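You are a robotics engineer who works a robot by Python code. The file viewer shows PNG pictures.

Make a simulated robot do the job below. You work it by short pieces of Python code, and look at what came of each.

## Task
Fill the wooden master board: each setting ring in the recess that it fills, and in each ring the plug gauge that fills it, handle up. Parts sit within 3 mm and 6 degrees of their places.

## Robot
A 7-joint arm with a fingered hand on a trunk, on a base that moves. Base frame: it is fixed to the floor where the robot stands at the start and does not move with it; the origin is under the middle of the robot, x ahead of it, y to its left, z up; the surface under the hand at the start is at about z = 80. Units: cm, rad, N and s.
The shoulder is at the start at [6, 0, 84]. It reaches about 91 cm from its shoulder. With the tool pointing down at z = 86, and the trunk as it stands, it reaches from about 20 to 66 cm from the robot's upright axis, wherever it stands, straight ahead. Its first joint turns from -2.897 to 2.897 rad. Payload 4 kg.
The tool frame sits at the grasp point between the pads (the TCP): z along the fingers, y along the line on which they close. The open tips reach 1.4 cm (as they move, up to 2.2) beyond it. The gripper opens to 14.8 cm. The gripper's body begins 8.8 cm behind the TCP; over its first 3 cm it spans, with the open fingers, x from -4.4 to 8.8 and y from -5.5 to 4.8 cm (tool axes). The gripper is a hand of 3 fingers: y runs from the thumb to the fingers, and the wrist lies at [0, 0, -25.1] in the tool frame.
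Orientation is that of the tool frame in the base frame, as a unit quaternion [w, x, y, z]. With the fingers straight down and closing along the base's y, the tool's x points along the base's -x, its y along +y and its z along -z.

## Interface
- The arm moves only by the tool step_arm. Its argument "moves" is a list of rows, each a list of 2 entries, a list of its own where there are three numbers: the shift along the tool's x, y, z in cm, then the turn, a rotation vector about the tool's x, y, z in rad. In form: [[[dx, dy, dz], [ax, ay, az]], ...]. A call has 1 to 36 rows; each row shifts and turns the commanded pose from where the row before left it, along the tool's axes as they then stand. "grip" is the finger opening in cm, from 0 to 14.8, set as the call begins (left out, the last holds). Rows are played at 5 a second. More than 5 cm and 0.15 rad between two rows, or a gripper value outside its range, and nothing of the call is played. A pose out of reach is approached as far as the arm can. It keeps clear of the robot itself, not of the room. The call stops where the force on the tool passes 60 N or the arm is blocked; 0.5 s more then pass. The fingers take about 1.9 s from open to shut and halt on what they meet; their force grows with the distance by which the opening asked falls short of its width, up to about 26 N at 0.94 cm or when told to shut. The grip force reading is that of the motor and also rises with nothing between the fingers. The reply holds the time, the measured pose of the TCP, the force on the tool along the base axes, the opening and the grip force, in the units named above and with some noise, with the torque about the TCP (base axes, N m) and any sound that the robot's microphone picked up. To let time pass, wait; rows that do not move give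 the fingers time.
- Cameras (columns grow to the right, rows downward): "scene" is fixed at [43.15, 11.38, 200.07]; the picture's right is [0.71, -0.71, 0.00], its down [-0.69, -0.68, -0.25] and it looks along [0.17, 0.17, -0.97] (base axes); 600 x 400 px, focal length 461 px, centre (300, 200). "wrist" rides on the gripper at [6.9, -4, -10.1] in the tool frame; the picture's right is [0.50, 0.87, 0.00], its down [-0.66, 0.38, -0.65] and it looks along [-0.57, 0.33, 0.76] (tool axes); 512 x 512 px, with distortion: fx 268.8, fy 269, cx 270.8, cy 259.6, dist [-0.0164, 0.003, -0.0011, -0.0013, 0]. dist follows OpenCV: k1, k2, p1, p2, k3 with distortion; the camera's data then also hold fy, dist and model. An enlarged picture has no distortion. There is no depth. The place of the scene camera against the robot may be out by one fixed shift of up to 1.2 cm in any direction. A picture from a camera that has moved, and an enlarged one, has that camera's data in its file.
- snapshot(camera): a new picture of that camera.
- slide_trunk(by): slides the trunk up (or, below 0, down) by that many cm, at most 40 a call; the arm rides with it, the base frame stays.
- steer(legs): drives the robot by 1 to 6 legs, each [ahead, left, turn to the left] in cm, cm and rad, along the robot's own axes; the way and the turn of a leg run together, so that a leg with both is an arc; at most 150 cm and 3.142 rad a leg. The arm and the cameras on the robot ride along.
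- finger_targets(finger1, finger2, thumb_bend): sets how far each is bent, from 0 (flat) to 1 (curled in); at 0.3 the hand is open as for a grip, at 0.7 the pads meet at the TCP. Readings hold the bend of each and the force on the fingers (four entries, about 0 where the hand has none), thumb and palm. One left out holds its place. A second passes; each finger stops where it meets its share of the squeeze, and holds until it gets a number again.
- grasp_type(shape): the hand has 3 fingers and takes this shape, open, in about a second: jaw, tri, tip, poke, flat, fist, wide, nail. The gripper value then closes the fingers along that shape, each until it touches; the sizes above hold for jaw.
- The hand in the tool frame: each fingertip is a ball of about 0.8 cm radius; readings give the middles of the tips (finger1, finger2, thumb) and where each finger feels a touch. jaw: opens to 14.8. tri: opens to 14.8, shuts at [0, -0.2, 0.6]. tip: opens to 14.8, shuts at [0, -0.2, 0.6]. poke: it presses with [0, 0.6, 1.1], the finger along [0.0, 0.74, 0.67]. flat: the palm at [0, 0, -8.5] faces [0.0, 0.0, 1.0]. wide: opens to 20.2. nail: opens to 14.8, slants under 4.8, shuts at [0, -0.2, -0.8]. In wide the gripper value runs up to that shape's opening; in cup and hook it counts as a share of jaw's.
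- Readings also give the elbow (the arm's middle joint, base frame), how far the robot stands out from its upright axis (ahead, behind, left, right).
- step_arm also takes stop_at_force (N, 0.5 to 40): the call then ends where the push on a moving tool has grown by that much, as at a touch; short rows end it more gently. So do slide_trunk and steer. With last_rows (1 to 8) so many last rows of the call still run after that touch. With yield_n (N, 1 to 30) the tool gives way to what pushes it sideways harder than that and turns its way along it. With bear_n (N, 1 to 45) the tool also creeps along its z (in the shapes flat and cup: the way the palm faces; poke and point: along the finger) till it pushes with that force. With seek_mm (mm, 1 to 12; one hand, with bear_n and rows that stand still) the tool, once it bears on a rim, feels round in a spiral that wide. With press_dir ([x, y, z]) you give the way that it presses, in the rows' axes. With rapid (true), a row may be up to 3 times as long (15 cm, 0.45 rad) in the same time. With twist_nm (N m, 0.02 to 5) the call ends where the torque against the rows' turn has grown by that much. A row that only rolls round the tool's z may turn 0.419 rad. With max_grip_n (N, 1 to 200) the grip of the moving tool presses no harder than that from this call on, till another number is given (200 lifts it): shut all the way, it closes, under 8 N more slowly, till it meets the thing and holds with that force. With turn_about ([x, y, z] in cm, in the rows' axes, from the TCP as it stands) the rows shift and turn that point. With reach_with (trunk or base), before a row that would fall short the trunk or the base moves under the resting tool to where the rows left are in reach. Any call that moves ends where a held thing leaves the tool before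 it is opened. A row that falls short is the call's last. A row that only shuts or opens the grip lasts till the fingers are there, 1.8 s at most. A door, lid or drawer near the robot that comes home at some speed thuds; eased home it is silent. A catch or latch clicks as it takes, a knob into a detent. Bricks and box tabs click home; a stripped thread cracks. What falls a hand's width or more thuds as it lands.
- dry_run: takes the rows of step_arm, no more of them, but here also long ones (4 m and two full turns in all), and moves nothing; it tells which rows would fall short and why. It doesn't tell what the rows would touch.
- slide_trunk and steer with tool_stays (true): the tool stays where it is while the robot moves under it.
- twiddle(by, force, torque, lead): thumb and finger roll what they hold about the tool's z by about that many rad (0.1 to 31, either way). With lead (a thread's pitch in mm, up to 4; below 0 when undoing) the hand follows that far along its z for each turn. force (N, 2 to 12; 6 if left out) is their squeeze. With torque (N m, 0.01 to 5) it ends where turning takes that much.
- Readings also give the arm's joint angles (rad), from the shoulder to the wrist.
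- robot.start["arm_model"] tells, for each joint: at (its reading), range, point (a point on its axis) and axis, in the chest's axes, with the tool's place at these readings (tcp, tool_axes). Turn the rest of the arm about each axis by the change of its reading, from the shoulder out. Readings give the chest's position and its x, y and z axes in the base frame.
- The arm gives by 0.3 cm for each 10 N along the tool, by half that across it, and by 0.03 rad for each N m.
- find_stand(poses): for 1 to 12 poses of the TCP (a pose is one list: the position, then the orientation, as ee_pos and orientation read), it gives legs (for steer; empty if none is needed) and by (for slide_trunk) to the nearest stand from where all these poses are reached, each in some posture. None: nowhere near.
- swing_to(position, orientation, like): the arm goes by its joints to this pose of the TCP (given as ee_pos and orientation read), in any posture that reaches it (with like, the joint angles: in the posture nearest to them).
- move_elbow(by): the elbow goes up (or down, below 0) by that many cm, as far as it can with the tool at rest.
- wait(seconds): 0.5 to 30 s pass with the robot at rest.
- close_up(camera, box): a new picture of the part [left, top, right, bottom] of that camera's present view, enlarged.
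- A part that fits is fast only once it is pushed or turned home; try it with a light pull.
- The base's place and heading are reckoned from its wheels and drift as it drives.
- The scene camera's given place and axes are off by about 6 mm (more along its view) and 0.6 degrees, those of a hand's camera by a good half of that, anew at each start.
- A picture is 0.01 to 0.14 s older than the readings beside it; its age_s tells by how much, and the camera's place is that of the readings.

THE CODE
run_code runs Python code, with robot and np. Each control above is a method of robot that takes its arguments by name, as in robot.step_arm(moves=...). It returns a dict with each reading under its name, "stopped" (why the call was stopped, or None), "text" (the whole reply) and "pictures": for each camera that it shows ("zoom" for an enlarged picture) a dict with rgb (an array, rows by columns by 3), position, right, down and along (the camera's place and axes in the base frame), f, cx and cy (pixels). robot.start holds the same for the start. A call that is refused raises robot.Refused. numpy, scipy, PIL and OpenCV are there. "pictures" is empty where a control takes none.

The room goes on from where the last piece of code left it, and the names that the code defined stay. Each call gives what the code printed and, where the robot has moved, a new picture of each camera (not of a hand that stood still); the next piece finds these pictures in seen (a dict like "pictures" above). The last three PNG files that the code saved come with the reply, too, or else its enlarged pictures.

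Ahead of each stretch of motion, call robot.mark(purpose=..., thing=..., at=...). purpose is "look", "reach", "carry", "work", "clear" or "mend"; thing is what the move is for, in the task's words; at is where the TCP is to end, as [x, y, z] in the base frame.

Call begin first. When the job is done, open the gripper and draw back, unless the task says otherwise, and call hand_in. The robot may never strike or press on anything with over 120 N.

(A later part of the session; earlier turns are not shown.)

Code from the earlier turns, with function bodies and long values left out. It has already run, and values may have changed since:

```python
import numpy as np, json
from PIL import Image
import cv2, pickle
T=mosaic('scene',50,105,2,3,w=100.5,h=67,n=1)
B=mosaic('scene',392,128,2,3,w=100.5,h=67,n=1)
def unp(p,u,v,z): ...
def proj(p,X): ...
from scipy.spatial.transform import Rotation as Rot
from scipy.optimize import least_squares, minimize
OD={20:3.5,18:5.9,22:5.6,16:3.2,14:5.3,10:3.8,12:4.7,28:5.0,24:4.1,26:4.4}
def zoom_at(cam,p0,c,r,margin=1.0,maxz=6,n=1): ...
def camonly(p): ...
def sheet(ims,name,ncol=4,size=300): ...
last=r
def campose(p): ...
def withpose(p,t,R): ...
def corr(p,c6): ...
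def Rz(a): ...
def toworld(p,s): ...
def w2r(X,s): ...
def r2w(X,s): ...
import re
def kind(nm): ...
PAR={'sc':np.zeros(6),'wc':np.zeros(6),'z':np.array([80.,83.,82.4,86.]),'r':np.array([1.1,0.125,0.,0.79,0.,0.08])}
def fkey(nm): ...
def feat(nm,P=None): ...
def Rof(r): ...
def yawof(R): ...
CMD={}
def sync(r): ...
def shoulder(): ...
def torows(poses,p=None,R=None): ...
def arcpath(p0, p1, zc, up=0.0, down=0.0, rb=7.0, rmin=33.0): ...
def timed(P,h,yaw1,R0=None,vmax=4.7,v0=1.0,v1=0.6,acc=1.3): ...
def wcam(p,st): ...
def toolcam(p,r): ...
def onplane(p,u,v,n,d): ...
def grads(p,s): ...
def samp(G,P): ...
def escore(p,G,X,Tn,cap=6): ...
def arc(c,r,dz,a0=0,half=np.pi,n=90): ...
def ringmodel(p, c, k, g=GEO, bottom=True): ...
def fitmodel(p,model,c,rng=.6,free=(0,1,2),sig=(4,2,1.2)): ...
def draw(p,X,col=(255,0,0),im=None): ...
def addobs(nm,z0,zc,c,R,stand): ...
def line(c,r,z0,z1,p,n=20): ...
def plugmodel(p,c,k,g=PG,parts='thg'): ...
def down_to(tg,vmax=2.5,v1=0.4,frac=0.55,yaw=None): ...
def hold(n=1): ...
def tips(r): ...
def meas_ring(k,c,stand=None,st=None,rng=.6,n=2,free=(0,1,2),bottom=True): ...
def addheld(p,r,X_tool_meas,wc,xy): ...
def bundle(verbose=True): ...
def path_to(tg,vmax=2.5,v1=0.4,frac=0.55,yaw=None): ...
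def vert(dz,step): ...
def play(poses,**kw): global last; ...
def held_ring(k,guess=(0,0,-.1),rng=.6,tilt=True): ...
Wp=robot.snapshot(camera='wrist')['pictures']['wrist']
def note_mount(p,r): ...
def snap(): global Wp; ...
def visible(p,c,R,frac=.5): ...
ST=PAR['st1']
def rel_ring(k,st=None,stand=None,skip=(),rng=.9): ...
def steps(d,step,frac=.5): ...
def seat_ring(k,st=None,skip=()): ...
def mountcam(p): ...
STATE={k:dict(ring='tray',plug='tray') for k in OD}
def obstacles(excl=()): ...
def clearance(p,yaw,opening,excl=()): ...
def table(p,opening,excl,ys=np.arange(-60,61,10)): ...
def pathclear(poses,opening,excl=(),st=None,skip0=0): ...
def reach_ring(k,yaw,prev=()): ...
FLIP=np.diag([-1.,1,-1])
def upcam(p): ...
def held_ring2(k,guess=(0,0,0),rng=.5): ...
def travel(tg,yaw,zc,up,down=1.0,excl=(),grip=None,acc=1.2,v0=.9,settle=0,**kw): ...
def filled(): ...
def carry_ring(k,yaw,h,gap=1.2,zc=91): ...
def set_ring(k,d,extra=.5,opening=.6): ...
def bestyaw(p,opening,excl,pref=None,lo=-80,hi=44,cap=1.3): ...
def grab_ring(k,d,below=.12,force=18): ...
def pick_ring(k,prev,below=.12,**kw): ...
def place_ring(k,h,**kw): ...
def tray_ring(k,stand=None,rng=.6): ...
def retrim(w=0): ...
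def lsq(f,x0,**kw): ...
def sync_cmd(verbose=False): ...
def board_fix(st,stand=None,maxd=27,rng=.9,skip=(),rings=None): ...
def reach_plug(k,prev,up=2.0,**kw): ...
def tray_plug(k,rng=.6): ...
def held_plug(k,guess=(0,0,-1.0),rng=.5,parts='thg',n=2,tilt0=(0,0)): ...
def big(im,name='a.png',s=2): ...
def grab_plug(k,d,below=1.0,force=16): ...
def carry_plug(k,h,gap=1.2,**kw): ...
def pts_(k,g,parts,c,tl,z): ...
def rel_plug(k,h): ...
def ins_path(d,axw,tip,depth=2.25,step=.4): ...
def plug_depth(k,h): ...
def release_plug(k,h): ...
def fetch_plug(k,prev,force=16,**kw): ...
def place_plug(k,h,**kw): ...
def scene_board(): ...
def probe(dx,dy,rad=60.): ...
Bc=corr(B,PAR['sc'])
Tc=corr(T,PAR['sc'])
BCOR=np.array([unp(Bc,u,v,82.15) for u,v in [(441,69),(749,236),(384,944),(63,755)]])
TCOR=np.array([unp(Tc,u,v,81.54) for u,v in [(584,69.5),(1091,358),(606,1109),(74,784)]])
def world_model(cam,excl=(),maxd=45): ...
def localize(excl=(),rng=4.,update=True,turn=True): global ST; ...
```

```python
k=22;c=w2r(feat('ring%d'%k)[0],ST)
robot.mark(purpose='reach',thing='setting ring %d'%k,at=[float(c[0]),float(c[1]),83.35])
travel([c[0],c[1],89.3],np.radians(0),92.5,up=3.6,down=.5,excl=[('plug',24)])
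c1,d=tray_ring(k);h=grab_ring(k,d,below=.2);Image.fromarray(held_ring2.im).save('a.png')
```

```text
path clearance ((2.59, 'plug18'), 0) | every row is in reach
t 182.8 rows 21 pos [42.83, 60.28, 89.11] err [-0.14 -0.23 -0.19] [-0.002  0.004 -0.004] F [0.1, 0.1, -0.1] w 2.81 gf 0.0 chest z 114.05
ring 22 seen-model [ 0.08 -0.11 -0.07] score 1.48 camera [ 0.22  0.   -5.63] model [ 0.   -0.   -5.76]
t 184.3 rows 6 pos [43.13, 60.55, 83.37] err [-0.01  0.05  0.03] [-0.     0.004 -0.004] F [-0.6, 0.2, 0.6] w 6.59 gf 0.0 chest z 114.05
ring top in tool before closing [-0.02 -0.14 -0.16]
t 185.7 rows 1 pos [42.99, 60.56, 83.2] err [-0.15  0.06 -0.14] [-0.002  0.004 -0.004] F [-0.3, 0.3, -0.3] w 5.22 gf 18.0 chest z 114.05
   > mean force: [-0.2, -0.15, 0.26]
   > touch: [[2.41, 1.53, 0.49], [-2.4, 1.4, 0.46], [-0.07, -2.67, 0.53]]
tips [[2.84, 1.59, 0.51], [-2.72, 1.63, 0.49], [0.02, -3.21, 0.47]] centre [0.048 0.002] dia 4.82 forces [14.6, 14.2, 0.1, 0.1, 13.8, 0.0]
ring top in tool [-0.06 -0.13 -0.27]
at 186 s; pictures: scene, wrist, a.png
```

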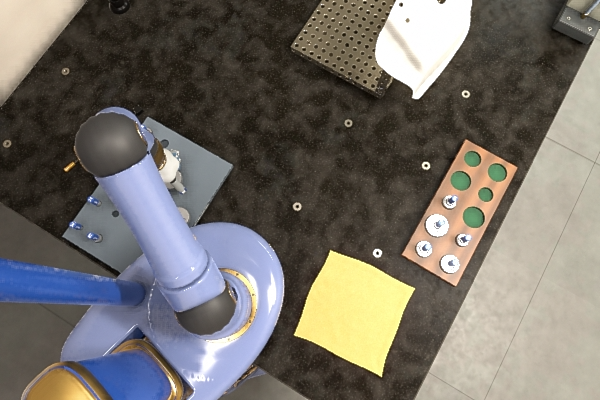

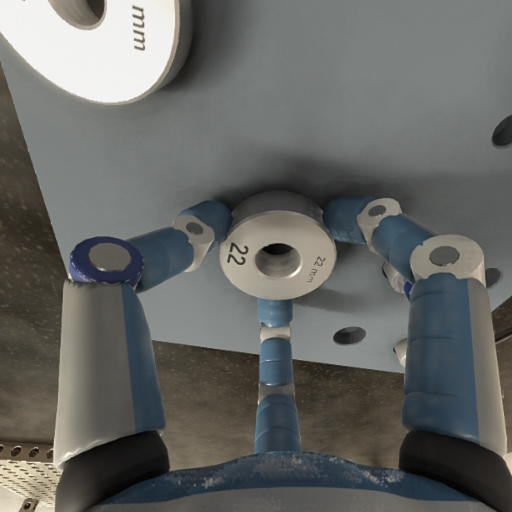

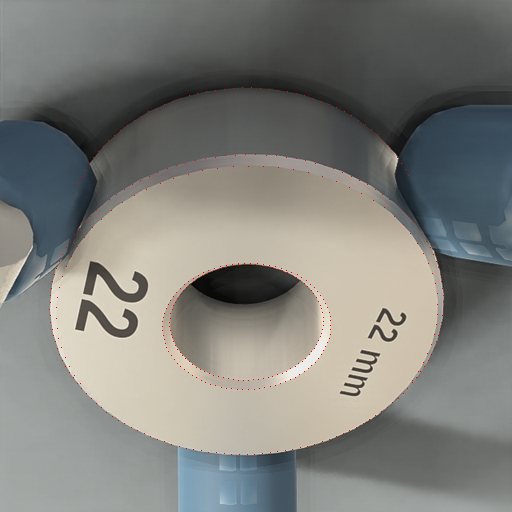

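```python
def base_world():
    b=last['robot x, y, heading'];return r2w([b[0],b[1],0],ST)[:2],b[2]+ST[2]
def drive(way):
    global last
    p,hd=base_world();legs=[]
    for i,w in enumerate(way):
        w=np.array(w,float);turn=-hd if (i==0 and abs(hd)>.02) else 0.
        d=Rz(hd+turn/2)[:2,:2].T@(w-p);legs.append([round(float(d[0]),1),round(float(d[1]),1),round(float(turn),3)]);p=w;hd+=turn
    t0=last['clock'];r=robot.steer(legs=legs);last=r;print('legs',legs,'took',round(r['clock']-t0,1),'stopped',r['stopped'],'odo base',base_world()[0].round(1),round(base_world()[1],3),'tcp',r['ee_pos'],'w',r['grip_width'],'gf',r['grasp_force'],'F',r['wrist_force'])
    for l in r['text'].split('\n'):
        if not re.match(r'(clock|ee_pos|orientation|wrist_|grip_w|grasp_f|shape|bend|finger|joint|elbow|trunk tr|robot x|stands|chest)',l): print('   >',l)
    sync(r);sync_cmd();return r
def lift(dz,v0=.7,vmax=4.):
    sync_cmd();s=np.linspace(0,1,100);return play(timed(CMD['p']+np.c_[0*s,0*s,dz*s],s,yawof(CMD['R']),vmax=vmax,v0=v0,v1=.6,acc=1.0))
c=w2r(feat('rec22')[0],ST)
robot.mark(purpose='carry',thing='setting ring 22',at=[float(c[0]),float(c[1]),83.7])
r=lift(91.5-CMD['p'][2]);tips(r);assert not r['stopped']
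r=drive([(11,13),(11.5,-18),(28,-41),(44,-42.5)]);tips(r)
localize(excl=[('ring',22)]);Image.fromarray(localize.im).save('a.png')
```

```text
t 187.8 rows 5 pos [43.06, 60.44, 91.53] err [-0.08 -0.06  0.03] [-0.002  0.004 -0.004] F [-0.4, -0.3, -3.1] w 5.22 gf 18.0 chest z 114.04
   > touch: [[2.32, 1.5, 0.55], [-2.39, 1.41, 0.47], [-0.01, -2.78, 0.45]]
tips [[2.84, 1.59, 0.51], [-2.72, 1.63, 0.49], [0.02, -3.21, 0.47]] centre [0.048 0.002] dia 4.82 forces [14.7, 14.2, 0.1, 0.0, 13.8, 0.1]
legs [[-15.0, -12.5, 0.0], [0.9, -31.0, 0.0], [16.8, -22.8, 0.0], [16.0, -1.3, 0.0]] took 6.7 stopped None odo base [ 44.4 -41.5] -0.006 tcp [61.5, -6.22, 91.51] w 5.1 gf 17.9 F [0.5, 0.6, -3.2]
   > touch: [[2.48, 1.57, 0.5], [-2.48, 1.6, 0.49], [-0.04, -2.38, 0.47]]
cmd sync [-0.04  0.04  0.01] [ 0.0013 -0.0007 -0.0002]
tips [[2.87, 1.67, 0.55], [-2.86, 1.64, 0.5], [0.02, -2.89, 0.42]] centre [0.012 0.286] dia 4.75 forces [18.1, 18.4, 0.1, 0.0, 7.4, 0.0]
localize shift [-0.461  1.056  0.004  0.121] score 1152 others [537, 502, 492] n 828
ST [ 1.097 -1.082 -0.009] base in world [ 44.7 -42.5] heading -0.01
at 195 s; pictures: scene, wrist, a.png
```

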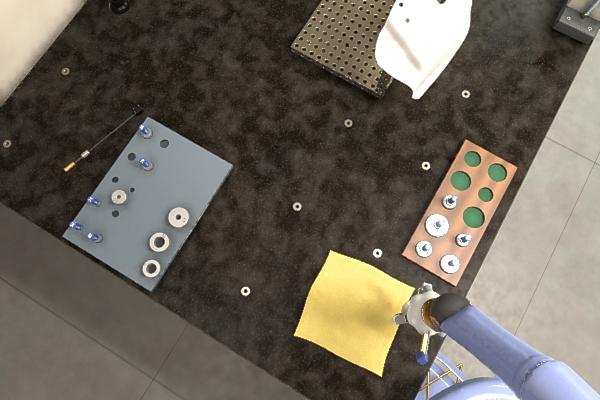

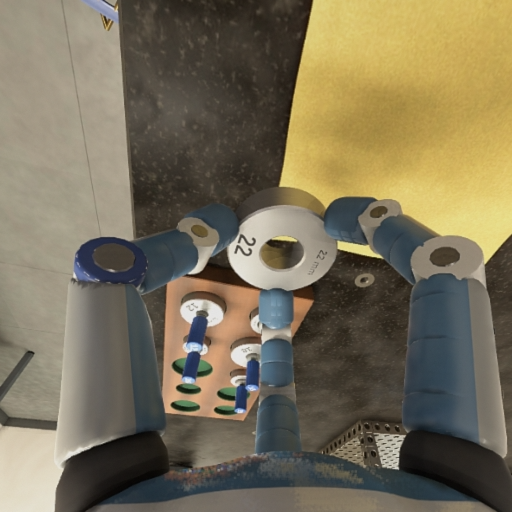

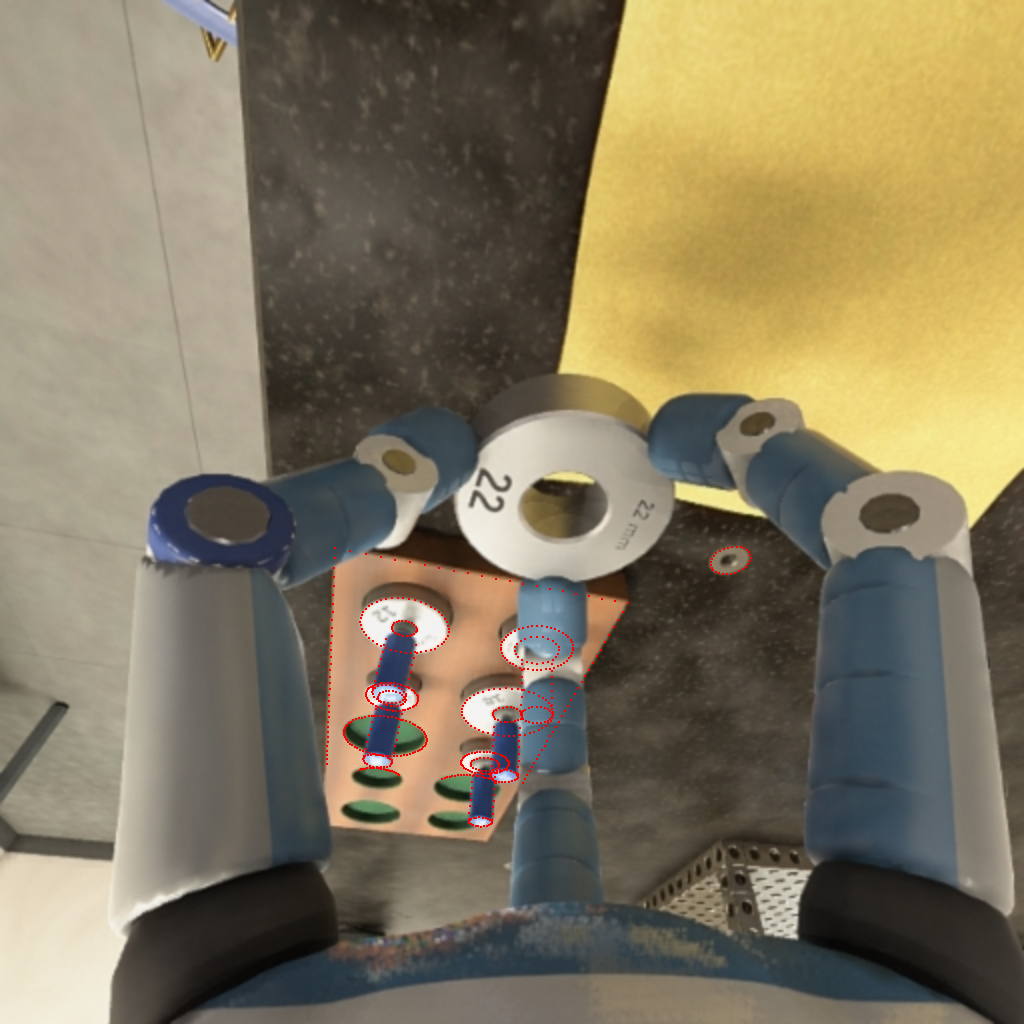

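```python
def held_ring3(k,guess=(0,0,0),rng=.5):
    c=FLIP@np.array(guess,float);z0=zoom_at('wrist',upcam(Wp),c-[0,0,.6],OD[k]/2,margin=1.0,n=2);z=upcam(z0)
    best=None;G=grads(z,4)
    def pts(c,tl):
        M=Rot.from_rotvec([tl[0],tl[1],0]).as_matrix();pc=withpose(z,M.T@(z['position']-c)+c,np.eye(3));X,Tn=ringmodel(pc,c,k);return (X-c)@M.T+c,Tn@M.T
    c1,s=fitmodel(z,lambda c:ringmodel(z,c,k),c,rng=rng);starts=[np.zeros(2)]+[np.array(t)*.08 for t in((1,0),(-1,0),(0,1),(0,-1))];res=[]
    for tl in starts:
        cc=c1.copy()
        for sg in(5,2.5,1.3):
            G=grads(z,sg);c0=cc.copy();v=c0-z['position'];v/=-v[2]
            mod=lambda x:pts(c0+[x[0],x[1],0]+v*x[2]*3,x[3:]*.5)
            x0=np.r_[0,0,0,tl*2];o=minimize(lambda x:-escore(z,G,*mod(x)).mean(),x0,method='Nelder-Mead',options=dict(initial_simplex=np.vstack([x0,x0+np.eye(5)*.015*sg]),xatol=1e-3,fatol=1e-3,maxfev=700))
            cc=c0+[o.x[0],o.x[1],0]+v*o.x[2]*3;tl=o.x[3:]*.5
        res.append((-o.fun,cc,tl))
        if -o.fun>1.6: break
    s,c1,tl=max(res,key=lambda t:t[0]);ax=FLIP@Rot.from_rotvec([*tl,0]).apply([0,0,-1.]);held_ring3.im=draw(z,pts(c1,tl)[0]);h=FLIP@c1
    print('held ring',k,'top in tool',h.round(3),'axis',ax.round(3),'score',round(s,2),'tips under top',[round(float((np.array(t)-h)@ax),2) for t in last['fingertips']]);return h,ax,s
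h,ax,s=held_ring3(22);big(held_ring3.im)
print(last['text'])
```

```text
held ring 22 top in tool [-0.099  0.193  0.544] axis [-0.004 -0.017  1.   ] score 1.75 tips under top [-0.03, -0.06, -0.07]
clock: 194.5
ee_pos: [61.5, -6.22, 91.51]
orientation: [-0.002, -0.001, 1.0, -0.001]
wrist_force: [0.5, 0.6, -3.2]
wrist_torque: [-0.03, 0.0, 0.01]
grip_width: 5.1
grasp_force: 17.9
shape: jaw
bend: [0.56, 0.56, 0.57]
finger forces: [18.1, 18.4, 0.1, 0.0, 7.4, 0.0]
fingertips: [[2.87, 1.67, 0.55], [-2.86, 1.64, 0.5], [0.02, -2.89, 0.42]]
touch: [[2.48, 1.57, 0.5], [-2.48, 1.6, 0.49], [-0.04, -2.38, 0.47]]
joint angles: [-1.187, 0.445, 0.082, 2.182, -0.065, 0.52, -0.255]
elbow: [56.57, -24.57, 142.84]
trunk travel left (down, up): [-57.5, 1.5]
robot x, y, heading: [44.22, -41.54, -0.001]
stands out: [26.1, 34.0, 40.4, 30.0]
chest position: [44.13, -41.32, 114.04]
chest axes: [[1.0, 0.0013, -0.0003], [-0.0013, 1.0, -0.0003], [0.0003, 0.0003, 1.0]]
at 195 s; pictures: a.png
```

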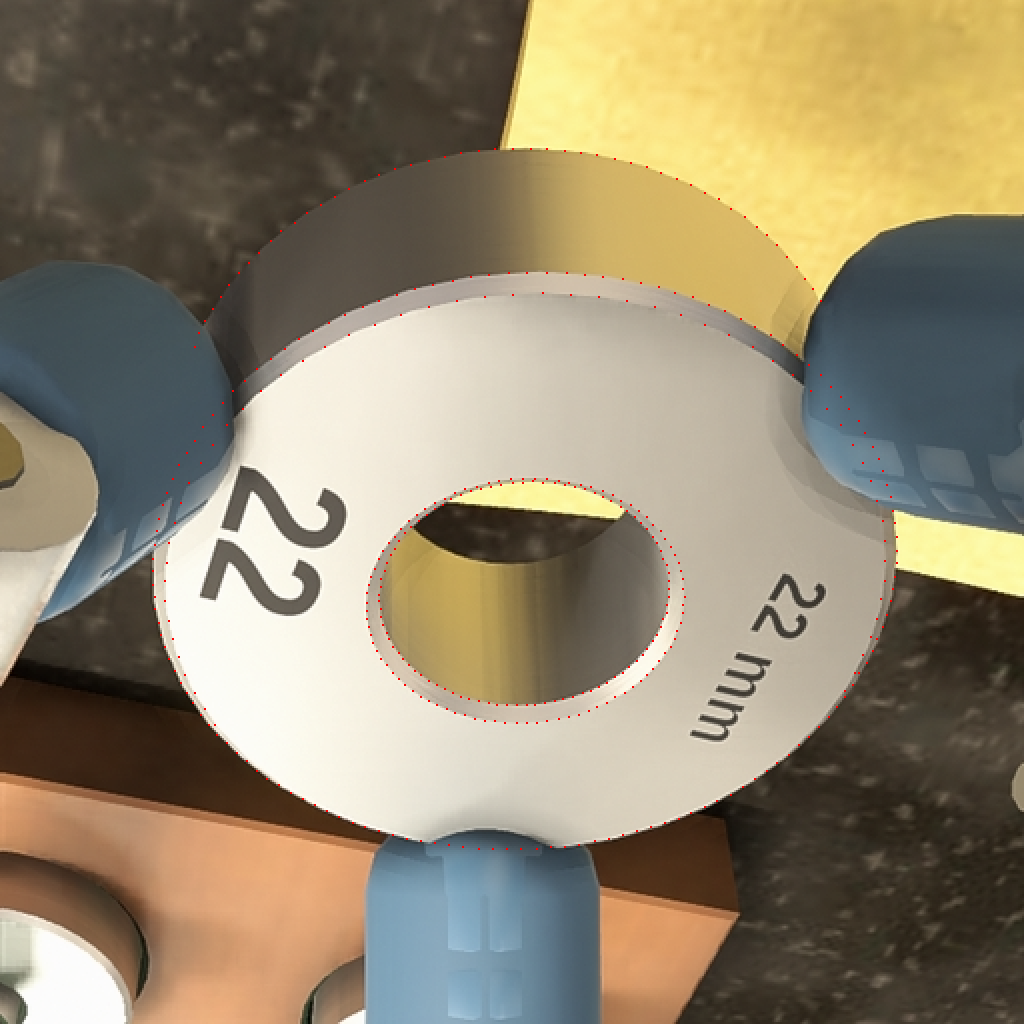

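```python
pw=wcam(Wp,ST);E=[unp(pw,u,v,80.) for u,v in[(312,2),(297,90),(281,184),(120,20),(133,230)]];print(np.round(E,1));tcp=r2w(CMD['p'],ST);print(tcp)
e=(E[2]-E[0])[:2];e/=np.linalg.norm(e);n=np.array([e[1],-e[0]]);n*=np.sign(-n[1]);off=(tcp[:2]-E[1][:2])@n;print('off cloth',off,'to table edge',(E[3][:2]-tcp[:2])@n)
sh=n*max(4.3-off,0);tg=w2r(np.r_[tcp[:2]+sh,79.95+2.54+.1],ST);print(tg)
robot.mark(purpose='mend',thing='setting ring 22',at=[float(v) for v in tg])
r=play(path_to(tg,vmax=2.0,v1=.3,frac=.9));tips(r)
snap();h,ax,s=held_ring3(22,h)
```

```text
[[ 52.6 -10.3  80. ]
 [ 56.8  -8.6  80. ]
 [ 63.3  -6.1  80. ]
 [ 59.  -19.9  80. ]
 [ 74.3 -16.1  80. ]]
[62.27648435 -7.31405977 91.51      ]
off cloth 0.7920622898831574 to table edge 10.475784263503567
[62.81493315 -9.47216509 82.59      ]
t 196.4 rows 7 pos [62.72, -9.49, 82.52] err [-0.09 -0.02 -0.07] [-0.002  0.004  0.   ] F [0.1, -0.7, -4.0] w 5.03 gf 17.6 chest z 114.03
   > touch: [[2.45, 1.55, 0.49], [-2.46, 1.6, 0.53], [-0.03, -2.42, 0.52]]
tips [[2.85, 1.81, 0.55], [-2.86, 1.78, 0.44], [0.03, -2.88, 0.54]] centre [0.003 0.329] dia 4.82 forces [18.6, 18.9, 0.0, 0.0, 6.1, 0.1]
held ring 22 top in tool [-0.087  0.198  0.565] axis [0.002 0.004 1.   ] score 2.25 tips under top [-0.0, -0.12, -0.04]
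at 196 s; pictures: scene, wrist, 1032_zoom.png, 1033_zoom.png
```

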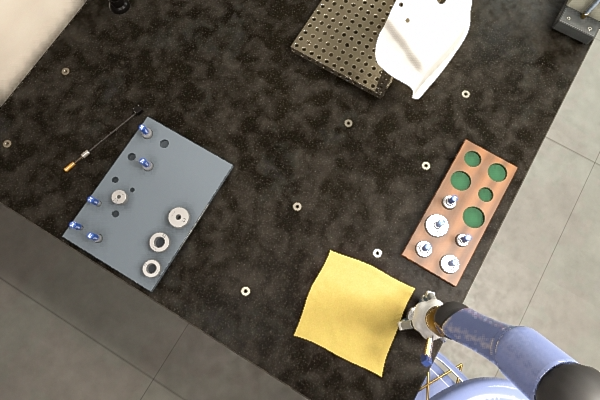

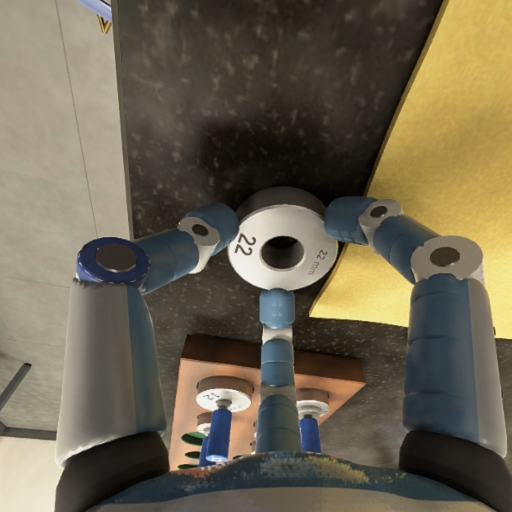

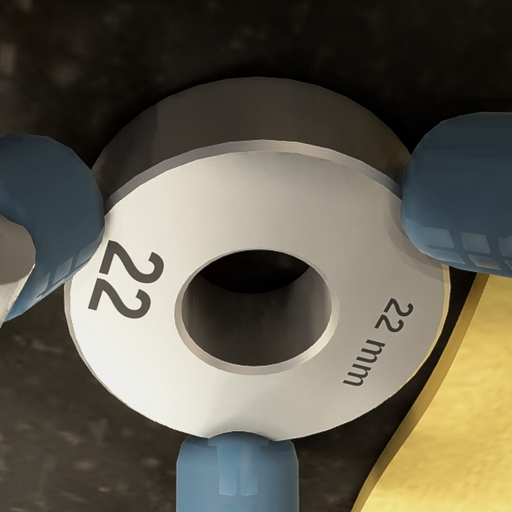

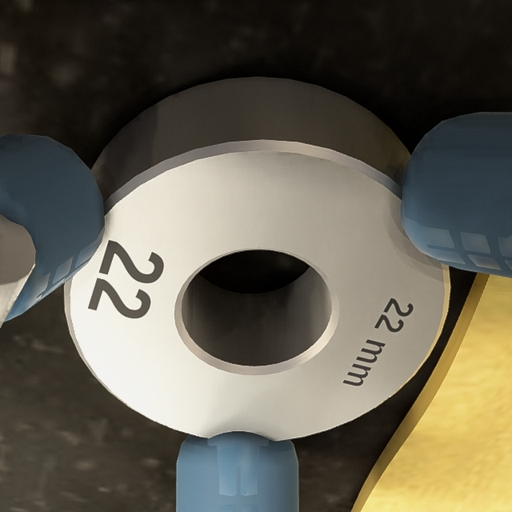

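```python
o=CMD['R']@(h-[-.08,-.13,0]);p1=CMD['p']+[o[0],o[1],-.85]
r=play(hold(1)+[((CMD['p']+p1)/2,CMD['R']),(p1,CMD['R']),(p1,CMD['R'])],grip=6.6)
snap();h,ax,s=held_ring3(22)
r=play(hold(1),grip=3.7,max_grip_n=18);tips(r)
snap();h,ax,s=held_ring3(22);Image.fromarray(held_ring3.im).save('a.png')
```

```text
t 198.3 rows 4 pos [62.6, -9.35, 81.63] err [-0.22 -0.21 -0.11] [-0.     0.004  0.   ] F [-0.1, -0.6, -0.2] w 6.61 gf 0.1 chest z 114.03
held ring 22 top in tool [-0.207  0.027 -0.279] axis [-0.001  0.003  1.   ] score 2.45 tips under top [0.86, 0.86, 0.92]
t 200.2 rows 1 pos [62.6, -9.34, 81.65] err [-0.22 -0.2  -0.09] [-0.     0.004  0.   ] F [0.6, 0.7, -0.7] w 5.17 gf 17.7 chest z 114.02
   > mean force: [0.11, 0.21, 0.1]
   > touch: [[2.46, 1.49, 0.45], [-2.5, 1.44, 0.53], [0.01, -2.51, 0.52]]
tips [[2.76, 1.61, 0.47], [-3.02, 1.64, 0.5], [0.03, -3.1, 0.56]] centre [-0.138  0.143] dia 4.9 forces [15.2, 16.1, 0.0, 0.0, 14.4, 0.1]
held ring 22 top in tool [-0.156 -0.041 -0.365] axis [-0.    -0.002  1.   ] score 2.4 tips under top [0.83, 0.86, 0.93]
at 200 s; pictures: scene, wrist, a.png
```

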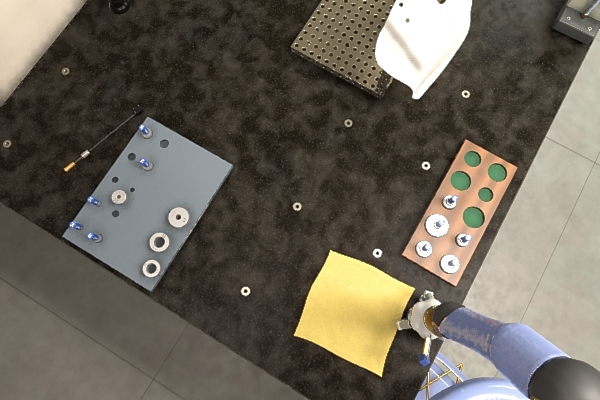

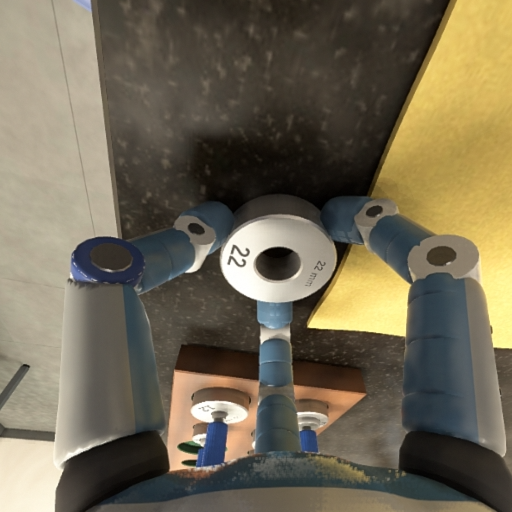

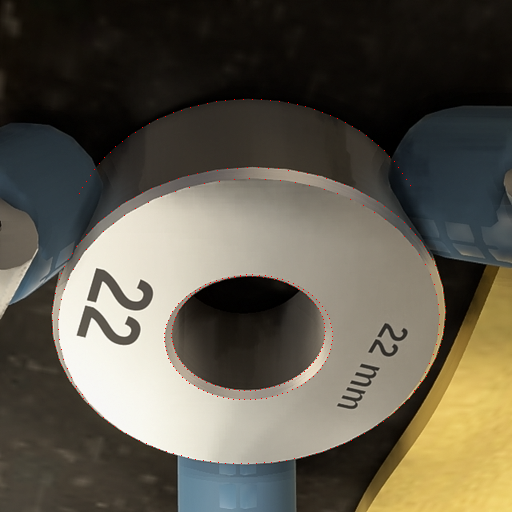

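```python
LOAD=None
def loadclear(p,excl):
    if LOAD is None: return (99,None)
    R,dz=LOAD;best=(99,None)
    for c,r,top,nm in obstacles(excl):
        dh=np.linalg.norm(p[:2]-c)-R-r;dv=p[2]-dz-top;dd=np.hypot(max(dh,0),max(dv,0)) if (dh>0 or dv>0) else max(dh,dv)
        if dd<best[0]: best=(round(float(dd),2),'load-'+nm)
    return best
def pathclear(poses,opening,excl=(),st=None,skip0=0):
    st=ST if st is None else st;L=[];A=[(CMD['p'],CMD['R'])]+list(poses)
    for i,((P0,Q0),(P,Q)) in enumerate(zip(A[:-1],A[1:])):
        for X in((P0+P)/2,P):
            w=r2w(X,st);L+=[(clearance(w,yawof(Q)+st[2],opening,excl),i),(loadclear(w,excl),i)]
    return min(L,key=lambda t:t[0][0])
def place_ring(k,h,zc=92,**kw):
    global LOAD
    y=bestyaw(np.r_[feat('rec%d'%k)[0][:2],83.7],OD[k]+.6,[('ring',k)],**kw);LOAD=(OD[k]/2,2+h[2])
    d=carry_ring(k,y,h,zc=zc);LOAD=None;assert np.hypot(d[0],d[1])<.8;return set_ring(k,d)
localize(excl=[('ring',22)],rng=1.,turn=False)
d=place_ring(22,h)
```

```text
localize shift [-0.108 -0.128 -0.001 -0.012] score 665 others [] n 803
ST [ 1.205 -0.954 -0.009] base in world [ 44.8 -42.4] heading -0.01
yaw 0 (1.78, 'ring18')
path clearance ((2.02, 'load-plug16'), 9) | every row is in reach
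t 203.4 rows 15 pos [91.98, -1.97, 85.04] err [0.14 0.14 0.06] [-0.002  0.004  0.002] F [0.5, -0.9, -2.9] w 5.17 gf 17.9 chest z 113.98
   > touch: [[2.45, 1.53, 0.52], [-2.53, 1.55, 0.57], [-0.03, -2.65, 0.52]]
tips [[2.95, 1.55, 0.47], [-2.92, 1.72, 0.48], [0.03, -3.1, 0.56]] centre [-0.027  0.178] dia 4.96 forces [16.0, 15.8, 0.1, 0.0, 13.1, 0.0]
board [ 0.046 -0.052 -0.062 -0.001  0.002 -0.002] pts {22: 35, 14: 120, 10: 62, 28: 119, 26: 81} med res 0.0031 rings {18: [0.03, -0.0, 0.03], 16: [0.01, 0.02, 0.01]}
ring 22 score 1.96 ring-tcp [0.02 0.01 0.23] need (bottom to rim) [ 0.031 -0.239 -1.172]
t 205.4 rows 7 pos [91.88, -2.36, 83.64] err [ 0.01 -0.01  0.  ] [-0.     0.004  0.002] F [2.2, 1.3, -1.9] w 5.17 gf 17.9 chest z 113.94
   > touch: [[2.34, 1.38, 0.52], [-2.46, 1.46, 0.47], [-0.04, -2.64, 0.52]]
   > stopped in row 7: the force on the tool changed by as much as was asked; the commanded pose now lies on the row's line, as far along as the tool got
board [ 0.186 -0.08  -0.031  0.     0.002 -0.002] pts {22: 0, 14: 120, 10: 73, 28: 105, 26: 86} med res 0.0033 rings {16: [0.0, 0.01, 0.02]}
ring 22 score 1.98 ring-tcp [0.24 0.11 0.34] need (bottom to rim) [0.056 0.033 0.146]
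t 207.3 rows 1 pos [91.84, -2.4, 83.62] err [-0.03 -0.05 -0.02] [ 0.004  0.    -0.   ] F [1.2, -0.3, 2.4] w 6.07 gf 0.1 chest z 113.95
   > mean force: [0.42, -0.01, 0.87]
   > touch: [-, [-3.26, 2.02, 1.4], -]
board [ 0.096 -0.172 -0.034  0.001  0.002 -0.002] pts {14: 120, 10: 73, 28: 103, 26: 88} med res 0.0039 rings {16: [0.0, 0.01, 0.02]}
ring 22 top centre minus recess centre [1.02  0.751 0.249] score 0.93
at 207 s; pictures: scene, wrist, a.png
```

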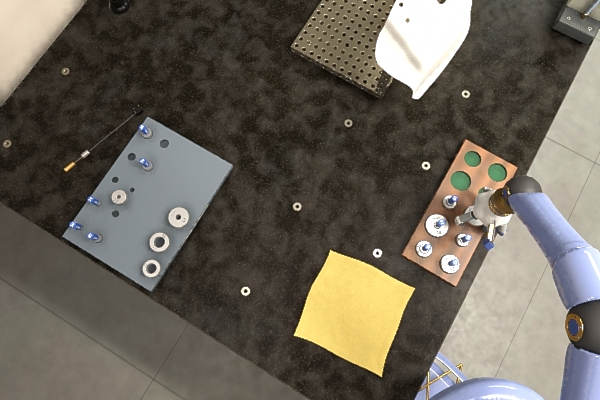

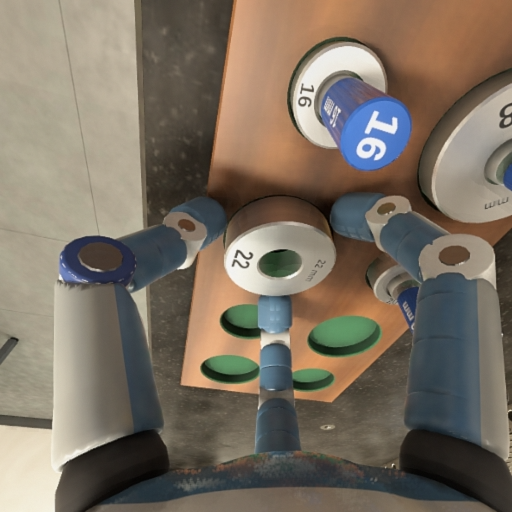

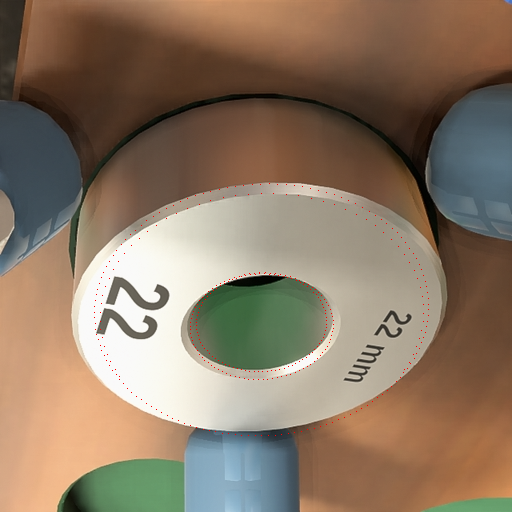

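```python
STATE[22]['ring']='tray'
def fit_tilt(z,k,c,starts,bottom=False):
    def pts(c,tl):
        M=Rot.from_rotvec([tl[0],tl[1],0]).as_matrix();pc=withpose(z,M.T@(z['position']-c)+c,np.eye(3));X,Tn=ringmodel(pc,c,k,bottom=bottom);return (X-c)@M.T+c,Tn@M.T
    res=[];Gs={sg:grads(z,sg) for sg in(6,3,1.3)}
    for cc,tl in starts:
        cc=np.array(cc,float);tl=np.array(tl,float)
        for sg in(6,3,1.3):
            G=Gs[sg];c0=cc.copy();v=c0-z['position'];v/=-v[2]
            mod=lambda x:pts(c0+[x[0],x[1],0]+v*x[2]*3,x[3:]*.5)
            x0=np.r_[0,0,0,tl*2];o=minimize(lambda x:-escore(z,G,*mod(x)).mean(),x0,method='Nelder-Mead',options=dict(initial_simplex=np.vstack([x0,x0+np.eye(5)*.015*sg]),xatol=1e-3,fatol=1e-3,maxfev=700))
            cc=c0+[o.x[0],o.x[1],0]+v*o.x[2]*3;tl=o.x[3:]*.5
        res.append((-o.fun,cc,tl))
        if -o.fun>1.7: break
    s,c1,tl=max(res,key=lambda t:t[0]);return c1,Rot.from_rotvec([*tl,0]).apply([0,0,1.]),s,draw(z,pts(c1,tl)[0])
def seat_ring(k,st=None,skip=()):
    st=ST if st is None else st
    snap();bf=board_fix(st,skip=tuple(skip)+(k,),rings=[j for j in filled() if j!=k]);rc=bf(feat('rec%d'%k)[0])
    z0=zoom_at('wrist',wcam(Wp,st),rc+[0,0,.8],OD[k]/2,margin=1.1,n=2);z=wcam(z0,st)
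    starts=[(rc+[0,0,1.09],(0,0))];t=.75/OD[k]
    for a in np.radians(np.arange(0,360,45)): n=np.array([np.cos(a),np.sin(a)]);starts.append((rc+[*(n*t*1.6),1.5],(-n[1]*t,n[0]*t)))
    starts.append((rc+[0,0,1.9],(0,0)))
    c1,n,s,im=fit_tilt(z,k,None,starts);seat_ring.n=n;seat_ring.c=c1;seat_ring.rc=rc
    print('ring',k,'top centre minus recess centre',(c1-rc).round(3),'normal',n.round(3),'score',round(s,2));d=c1-rc
    if s<1.1 or np.hypot(*n[:2])>.03 or np.hypot(*d[:2])>.15: d=d.copy();d[2]=max(d[2],1.3)
    return d,im
d,im=seat_ring(22,skip=filled());big(im)
print(last['fingertips'],r2w(last['ee_pos'],ST),seat_ring.c,seat_ring.rc)
```

```text
board [ 0.096 -0.172 -0.034  0.001  0.002 -0.002] pts {14: 120, 10: 73, 28: 103, 26: 88} med res 0.0041 rings {16: [0.0, 0.01, 0.02]}
ring 22 top centre minus recess centre [0.141 0.165 1.465] normal [0.092 0.114 0.989] score 2.07
[[3.32, 1.88, 0.53], [-3.37, 1.87, 0.55], [-0.01, -3.51, 0.51]] [92.75726583 -3.63444133 83.62      ] [93.14433817 -3.3829675  83.5854372 ] [93.00374221 -3.54796532 82.12030562]
at 207 s; pictures: a.png
```

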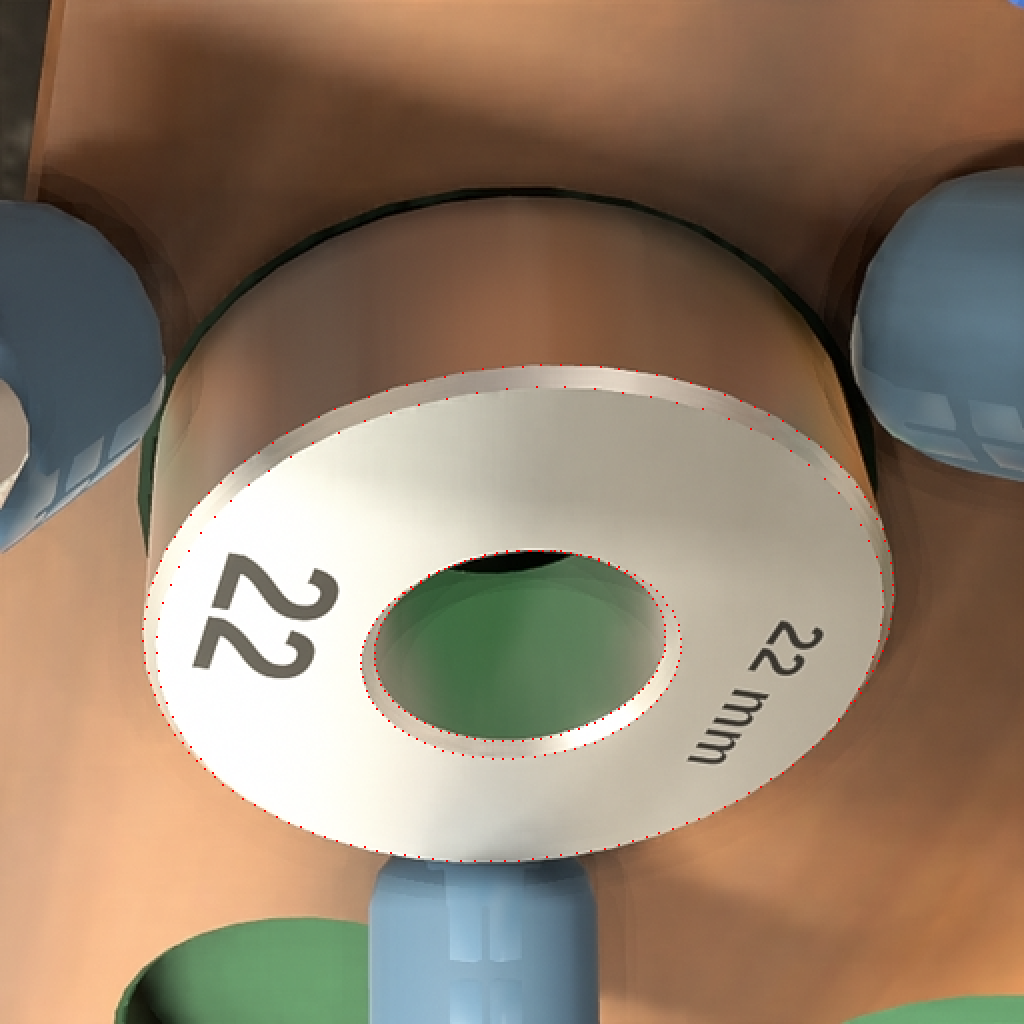

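```python
def press_ring(k,force=8):
    sync_cmd();rc=seat_ring.rc;o=(rc-r2w(last['ee_pos'],ST))@Rz(ST[2]);p0=CMD['p'].copy();zt=rc[2]+1.09+1.42
    rt=(OD[k]/2+k/20)/2;tg=np.array([p0[0]+o[0],p0[1]+o[1],zt+1.45])
    robot.mark(purpose='mend',thing='setting ring %d'%k,at=[float(tg[0]),float(tg[1]),float(zt)])
    s=np.linspace(0,1,50);d=tg-p0;play(timed(p0+np.c_[d[0]*s**3,d[1]*s**3,d[2]*s],s,yawof(CMD['R']),vmax=1.2,v0=.8,v1=.5))
    r=play(hold(2)+vert(-1.75,.22),grip=max(2*(rt-.8),.5),stop_at_force=force);tips(r)
    d,im=seat_ring(k,skip=filled());big(im);return d
d=press_ring(22)
```

```text
t 208.3 rows 3 pos [92.27, -2.26, 86.08] err [ 0.15  0.   -0.  ] [0.002 0.002 0.   ] F [-0.1, 0.9, 0.0] w 6.15 gf 0.0 chest z 113.95
t 211.8 rows 10 pos [92.16, -2.14, 84.73] err [0.04 0.12 0.  ] [0.002 0.002 0.   ] F [-0.6, -0.3, 1.5] w 2.4 gf 0.0 chest z 113.94
   > touch: [[1.53, 0.88, 1.5], [-1.63, 0.94, 1.53], -]
   > stopped in row 10: the force on the tool changed by as much as was asked; the commanded pose now lies on the row's line, as far along as the tool got
tips [[1.73, 0.97, 0.55], [-1.69, 1.1, 0.59], [-0.01, -1.82, 0.63]] centre [-0.015  0.121] dia 2.28 forces [0.4, 1.3, 0.0, 0.1, 0.3, 0.0]
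board [ 0.234 -0.114 -0.029  0.002  0.002 -0.002] pts {14: 120, 10: 74, 28: 103, 26: 82} med res 0.0036 rings {18: [0.02, -0.01, 0.02], 16: [0.01, 0.0, 0.02]}
ring 22 top centre minus recess centre [-0.029 -0.023  1.068] normal [-0.002  0.003  1.   ] score 1.32
at 212 s; pictures: scene, wrist, a.png
```

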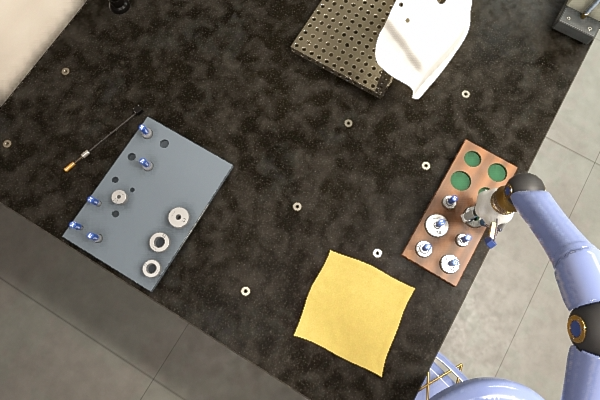

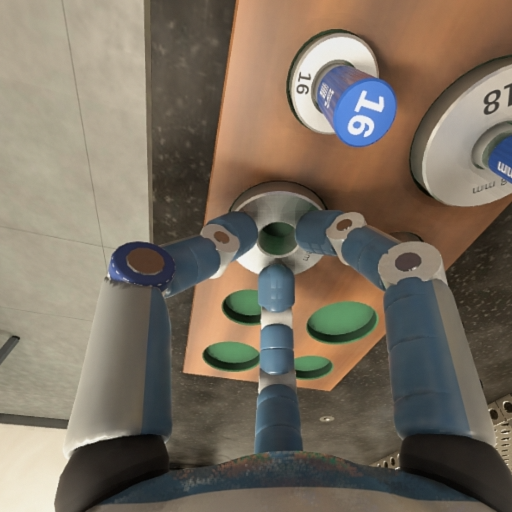

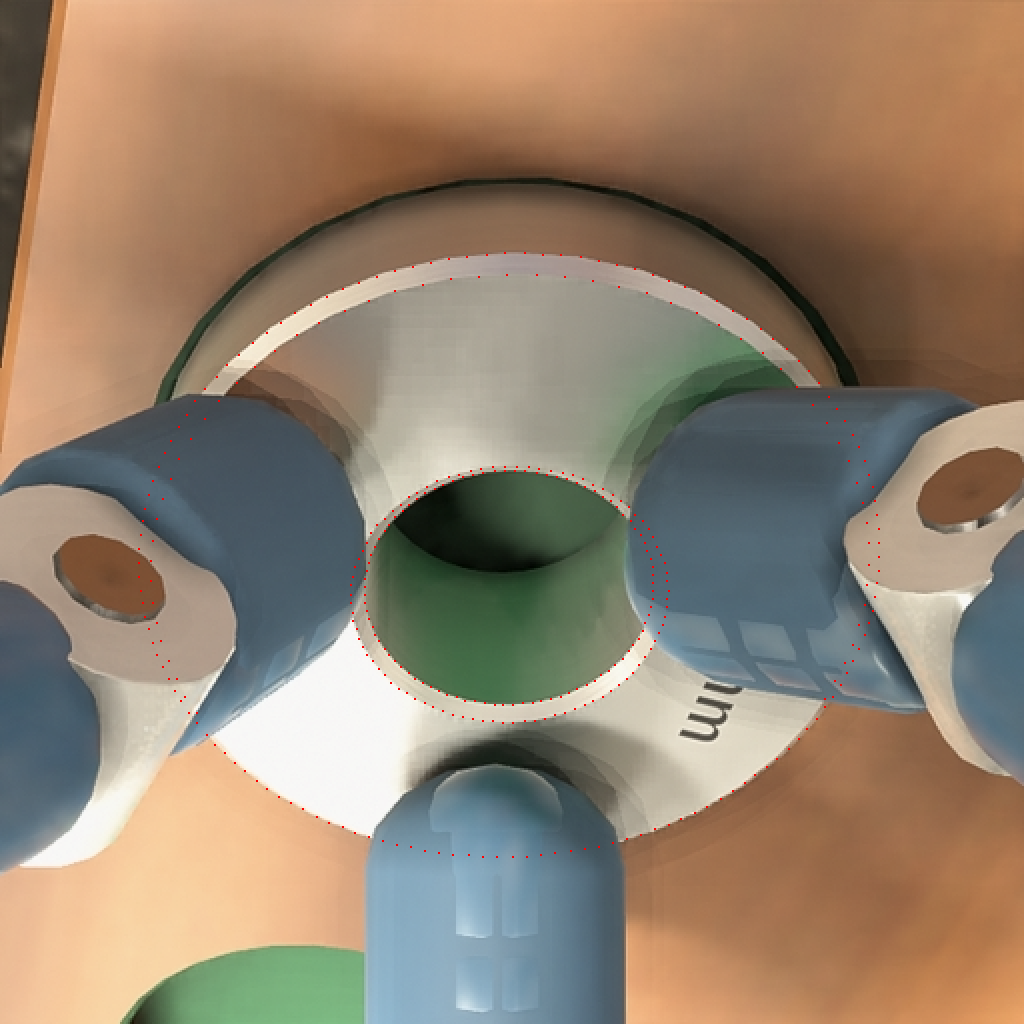

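```python
STATE[22]['ring']='board'
def prepose(target,stand,z,yaw,up,excl=(),grip=None,**kw):
    # put the hand where, after the drive to 'stand' (heading about 0), it will hang over 'target'
    p,hd=base_world();hd1=0. if abs(hd)>.02 else hd;off=Rz(hd-hd1)[:2,:2]@(np.array(target[:2])-np.array(stand));tg=w2r(np.r_[p+off,z],ST)
    sync_cmd();p0=CMD['p'].copy();P,hh=arcpath(p0,tg,z,up=up,down=0.,rb=7.)
    ps=timed(P,hh,np.radians(yaw)-ST[2],acc=kw.get('acc',1.2),v0=kw.get('v0',.9),v1=.8)
    cl=pathclear(ps,max(last['grip_width'],grip or 0),excl);dr=robot.dry_run(moves=torows(ps))['text'].split('\n')[0]
    print('path clearance',cl,'|',dr);assert cl[0][0]>.15 and dr.startswith('every row')
    return play(ps,**({} if grip is None else dict(grip=grip)))
BACK=[(28,-41),(11.5,-18)]
def go_plug(k,stand,prev,up=3.6,grip=None,via=BACK,**kw):
    y=bestyaw(np.r_[feat('top%d'%k)[0][:2],85.0],2.9,[('plug',k)],**kw);c=feat('top%d'%k)[0]
    robot.mark(purpose='reach',thing='plug gauge %d'%k,at=[float(v) for v in w2r(np.r_[c[:2],85.0],ST)])
    r=prepose(c,stand,92.,y,up,excl=prev,grip=grip);assert not r['stopped']
    r=drive(list(via)+[stand]);assert not r['stopped']
    localize();Image.fromarray(localize.im).save('a.png')
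go_plug(22,(11.5,4),[('ring',22)],up=4.5,grip=2.9)
```

```text
yaw 0 (2.04, 'plug10')
path clearance ((3.1, 'plug18'), 4) | every row is in reach
t 215.0 rows 14 pos [51.69, 16.91, 91.91] err [-0.01 -0.1  -0.09] [-0.004 -0.     0.003] F [-0.4, -0.4, -0.3] w 2.94 gf 0.1 chest z 114.05
legs [[-16.8, 1.2, 0.0], [-16.7, 22.8, 0.0], [-0.2, 22.0, 0.0]] took 6.5 stopped None odo base [11.8  3.8] -0.01 tcp [18.26, 62.68, 91.89] w 2.94 gf 0.0 F [-0.1, 0.2, 0.4]
cmd sync [ 0.04 -0.06 -0.  ] [ 0.0012  0.0008 -0.0022]
localize shift [ 0.581 -0.569  0.003 -0.065] score 1438 others [461, 438, 417] n 1000
ST [ 0.523 -0.512 -0.012] base in world [11.   4.4] heading -0.013
at 222 s; pictures: scene, wrist, a.png
```

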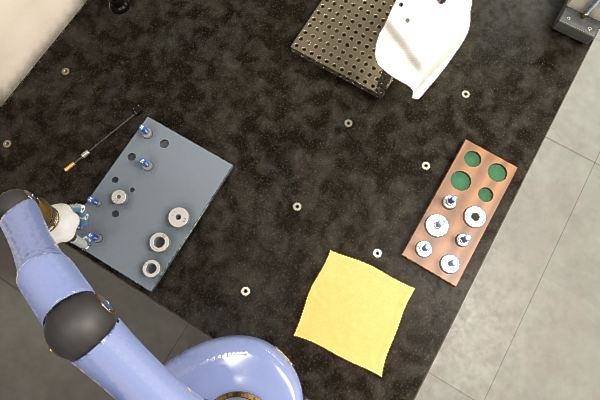

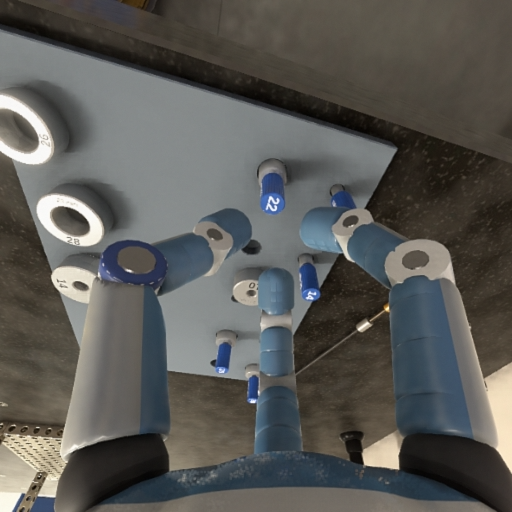

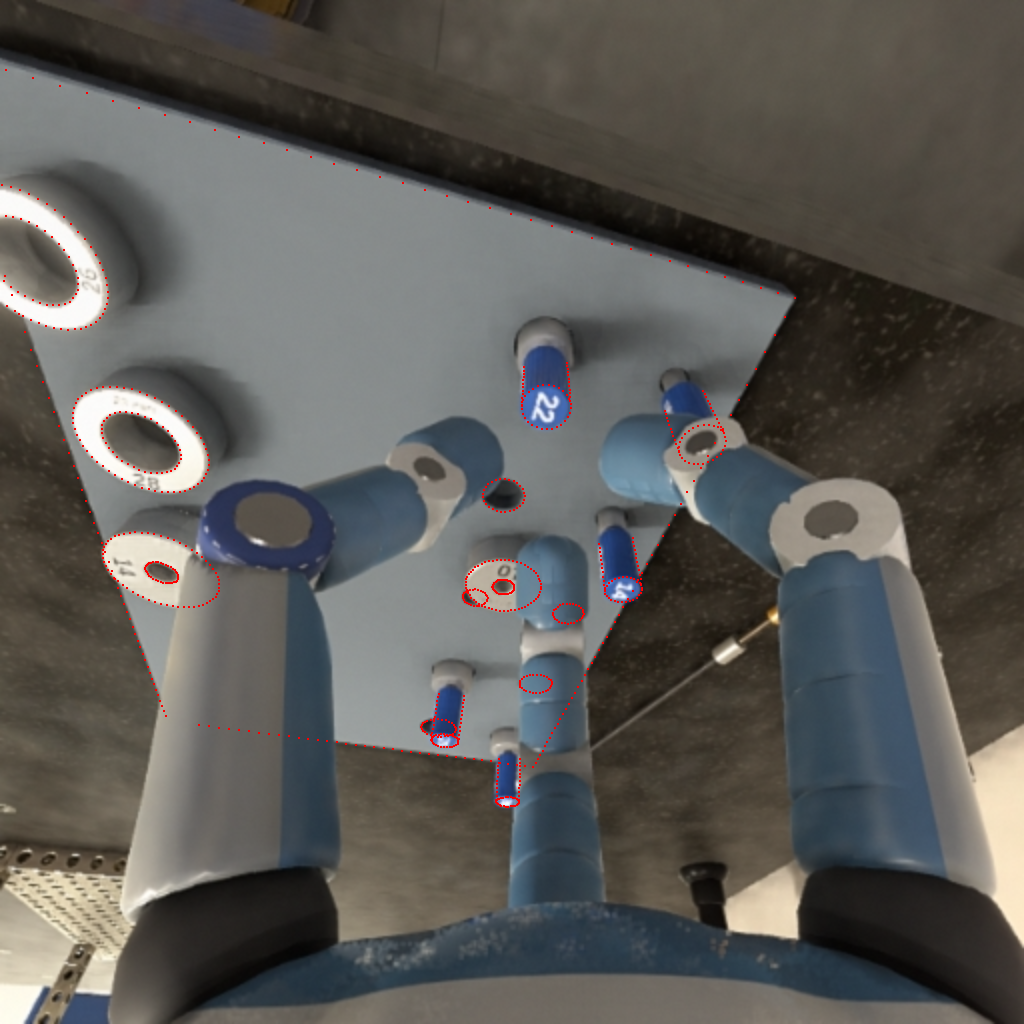

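```python
def take_plug(k,below=1.5,force=12):
    c1,d=tray_plug(k);d=d+CMD['R']@np.array([.08,.17,0])
    r=play(path_to(CMD['p']+d-[0,0,below],vmax=2.2,v1=.25,frac=.4),grip=2.9)
    snap();h,ax,s=held_plug(k,guess=(0,0,-below));assert np.hypot(*h[:2])<.55 and abs(h[2]+below)<.5
    r=play(hold(1),grip=0,max_grip_n=force);tips(r)
    snap();h,ax,s=held_plug(k,h,parts='th');Image.fromarray(held_plug.im).save('a.png');return h
h=take_plug(22)
```

```text
plug 22 seen-model [ 0.   -0.02 -0.02] score 1.45 camera [ 0.23 -0.26 -5.55] model [ 0.35 -0.18 -5.55]
t 223.2 rows 6 pos [18.62, 62.4, 84.99] err [ 0.15 -0.23  0.15] [-0.004 -0.     0.002] F [-0.4, 1.1, -0.1] w 2.94 gf 0.1 chest z 114.07
held plug 22 top in tool [ 0.051 -0.093 -1.355] axis [-0.007  0.009  1.   ] score 1.61
t 225.1 rows 1 pos [18.57, 62.62, 85.03] err [ 0.1  -0.01  0.19] [-0.004  0.002  0.002] F [-0.3, -0.6, -0.1] w 1.22 gf 8.9 chest z 114.07
   > mean force: [-0.08, -0.12, 0.02]
   > touch: [[0.82, 0.5, 0.66], [-0.55, 0.4, 0.48], [-0.02, -0.67, 0.46]]
tips [[1.3, 0.77, 0.63], [-1.1, 0.6, 0.45], [-0.03, -1.33, 0.67]] centre [0.146 0.029] dia 1.14 forces [8.1, 6.6, 0.0, 0.0, 7.2, 0.0]
held plug 22 top in tool [-0.144 -0.045 -1.254] axis [-0.01   0.039  0.999] score 1.26
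at 225 s; pictures: scene, wrist, a.png
```

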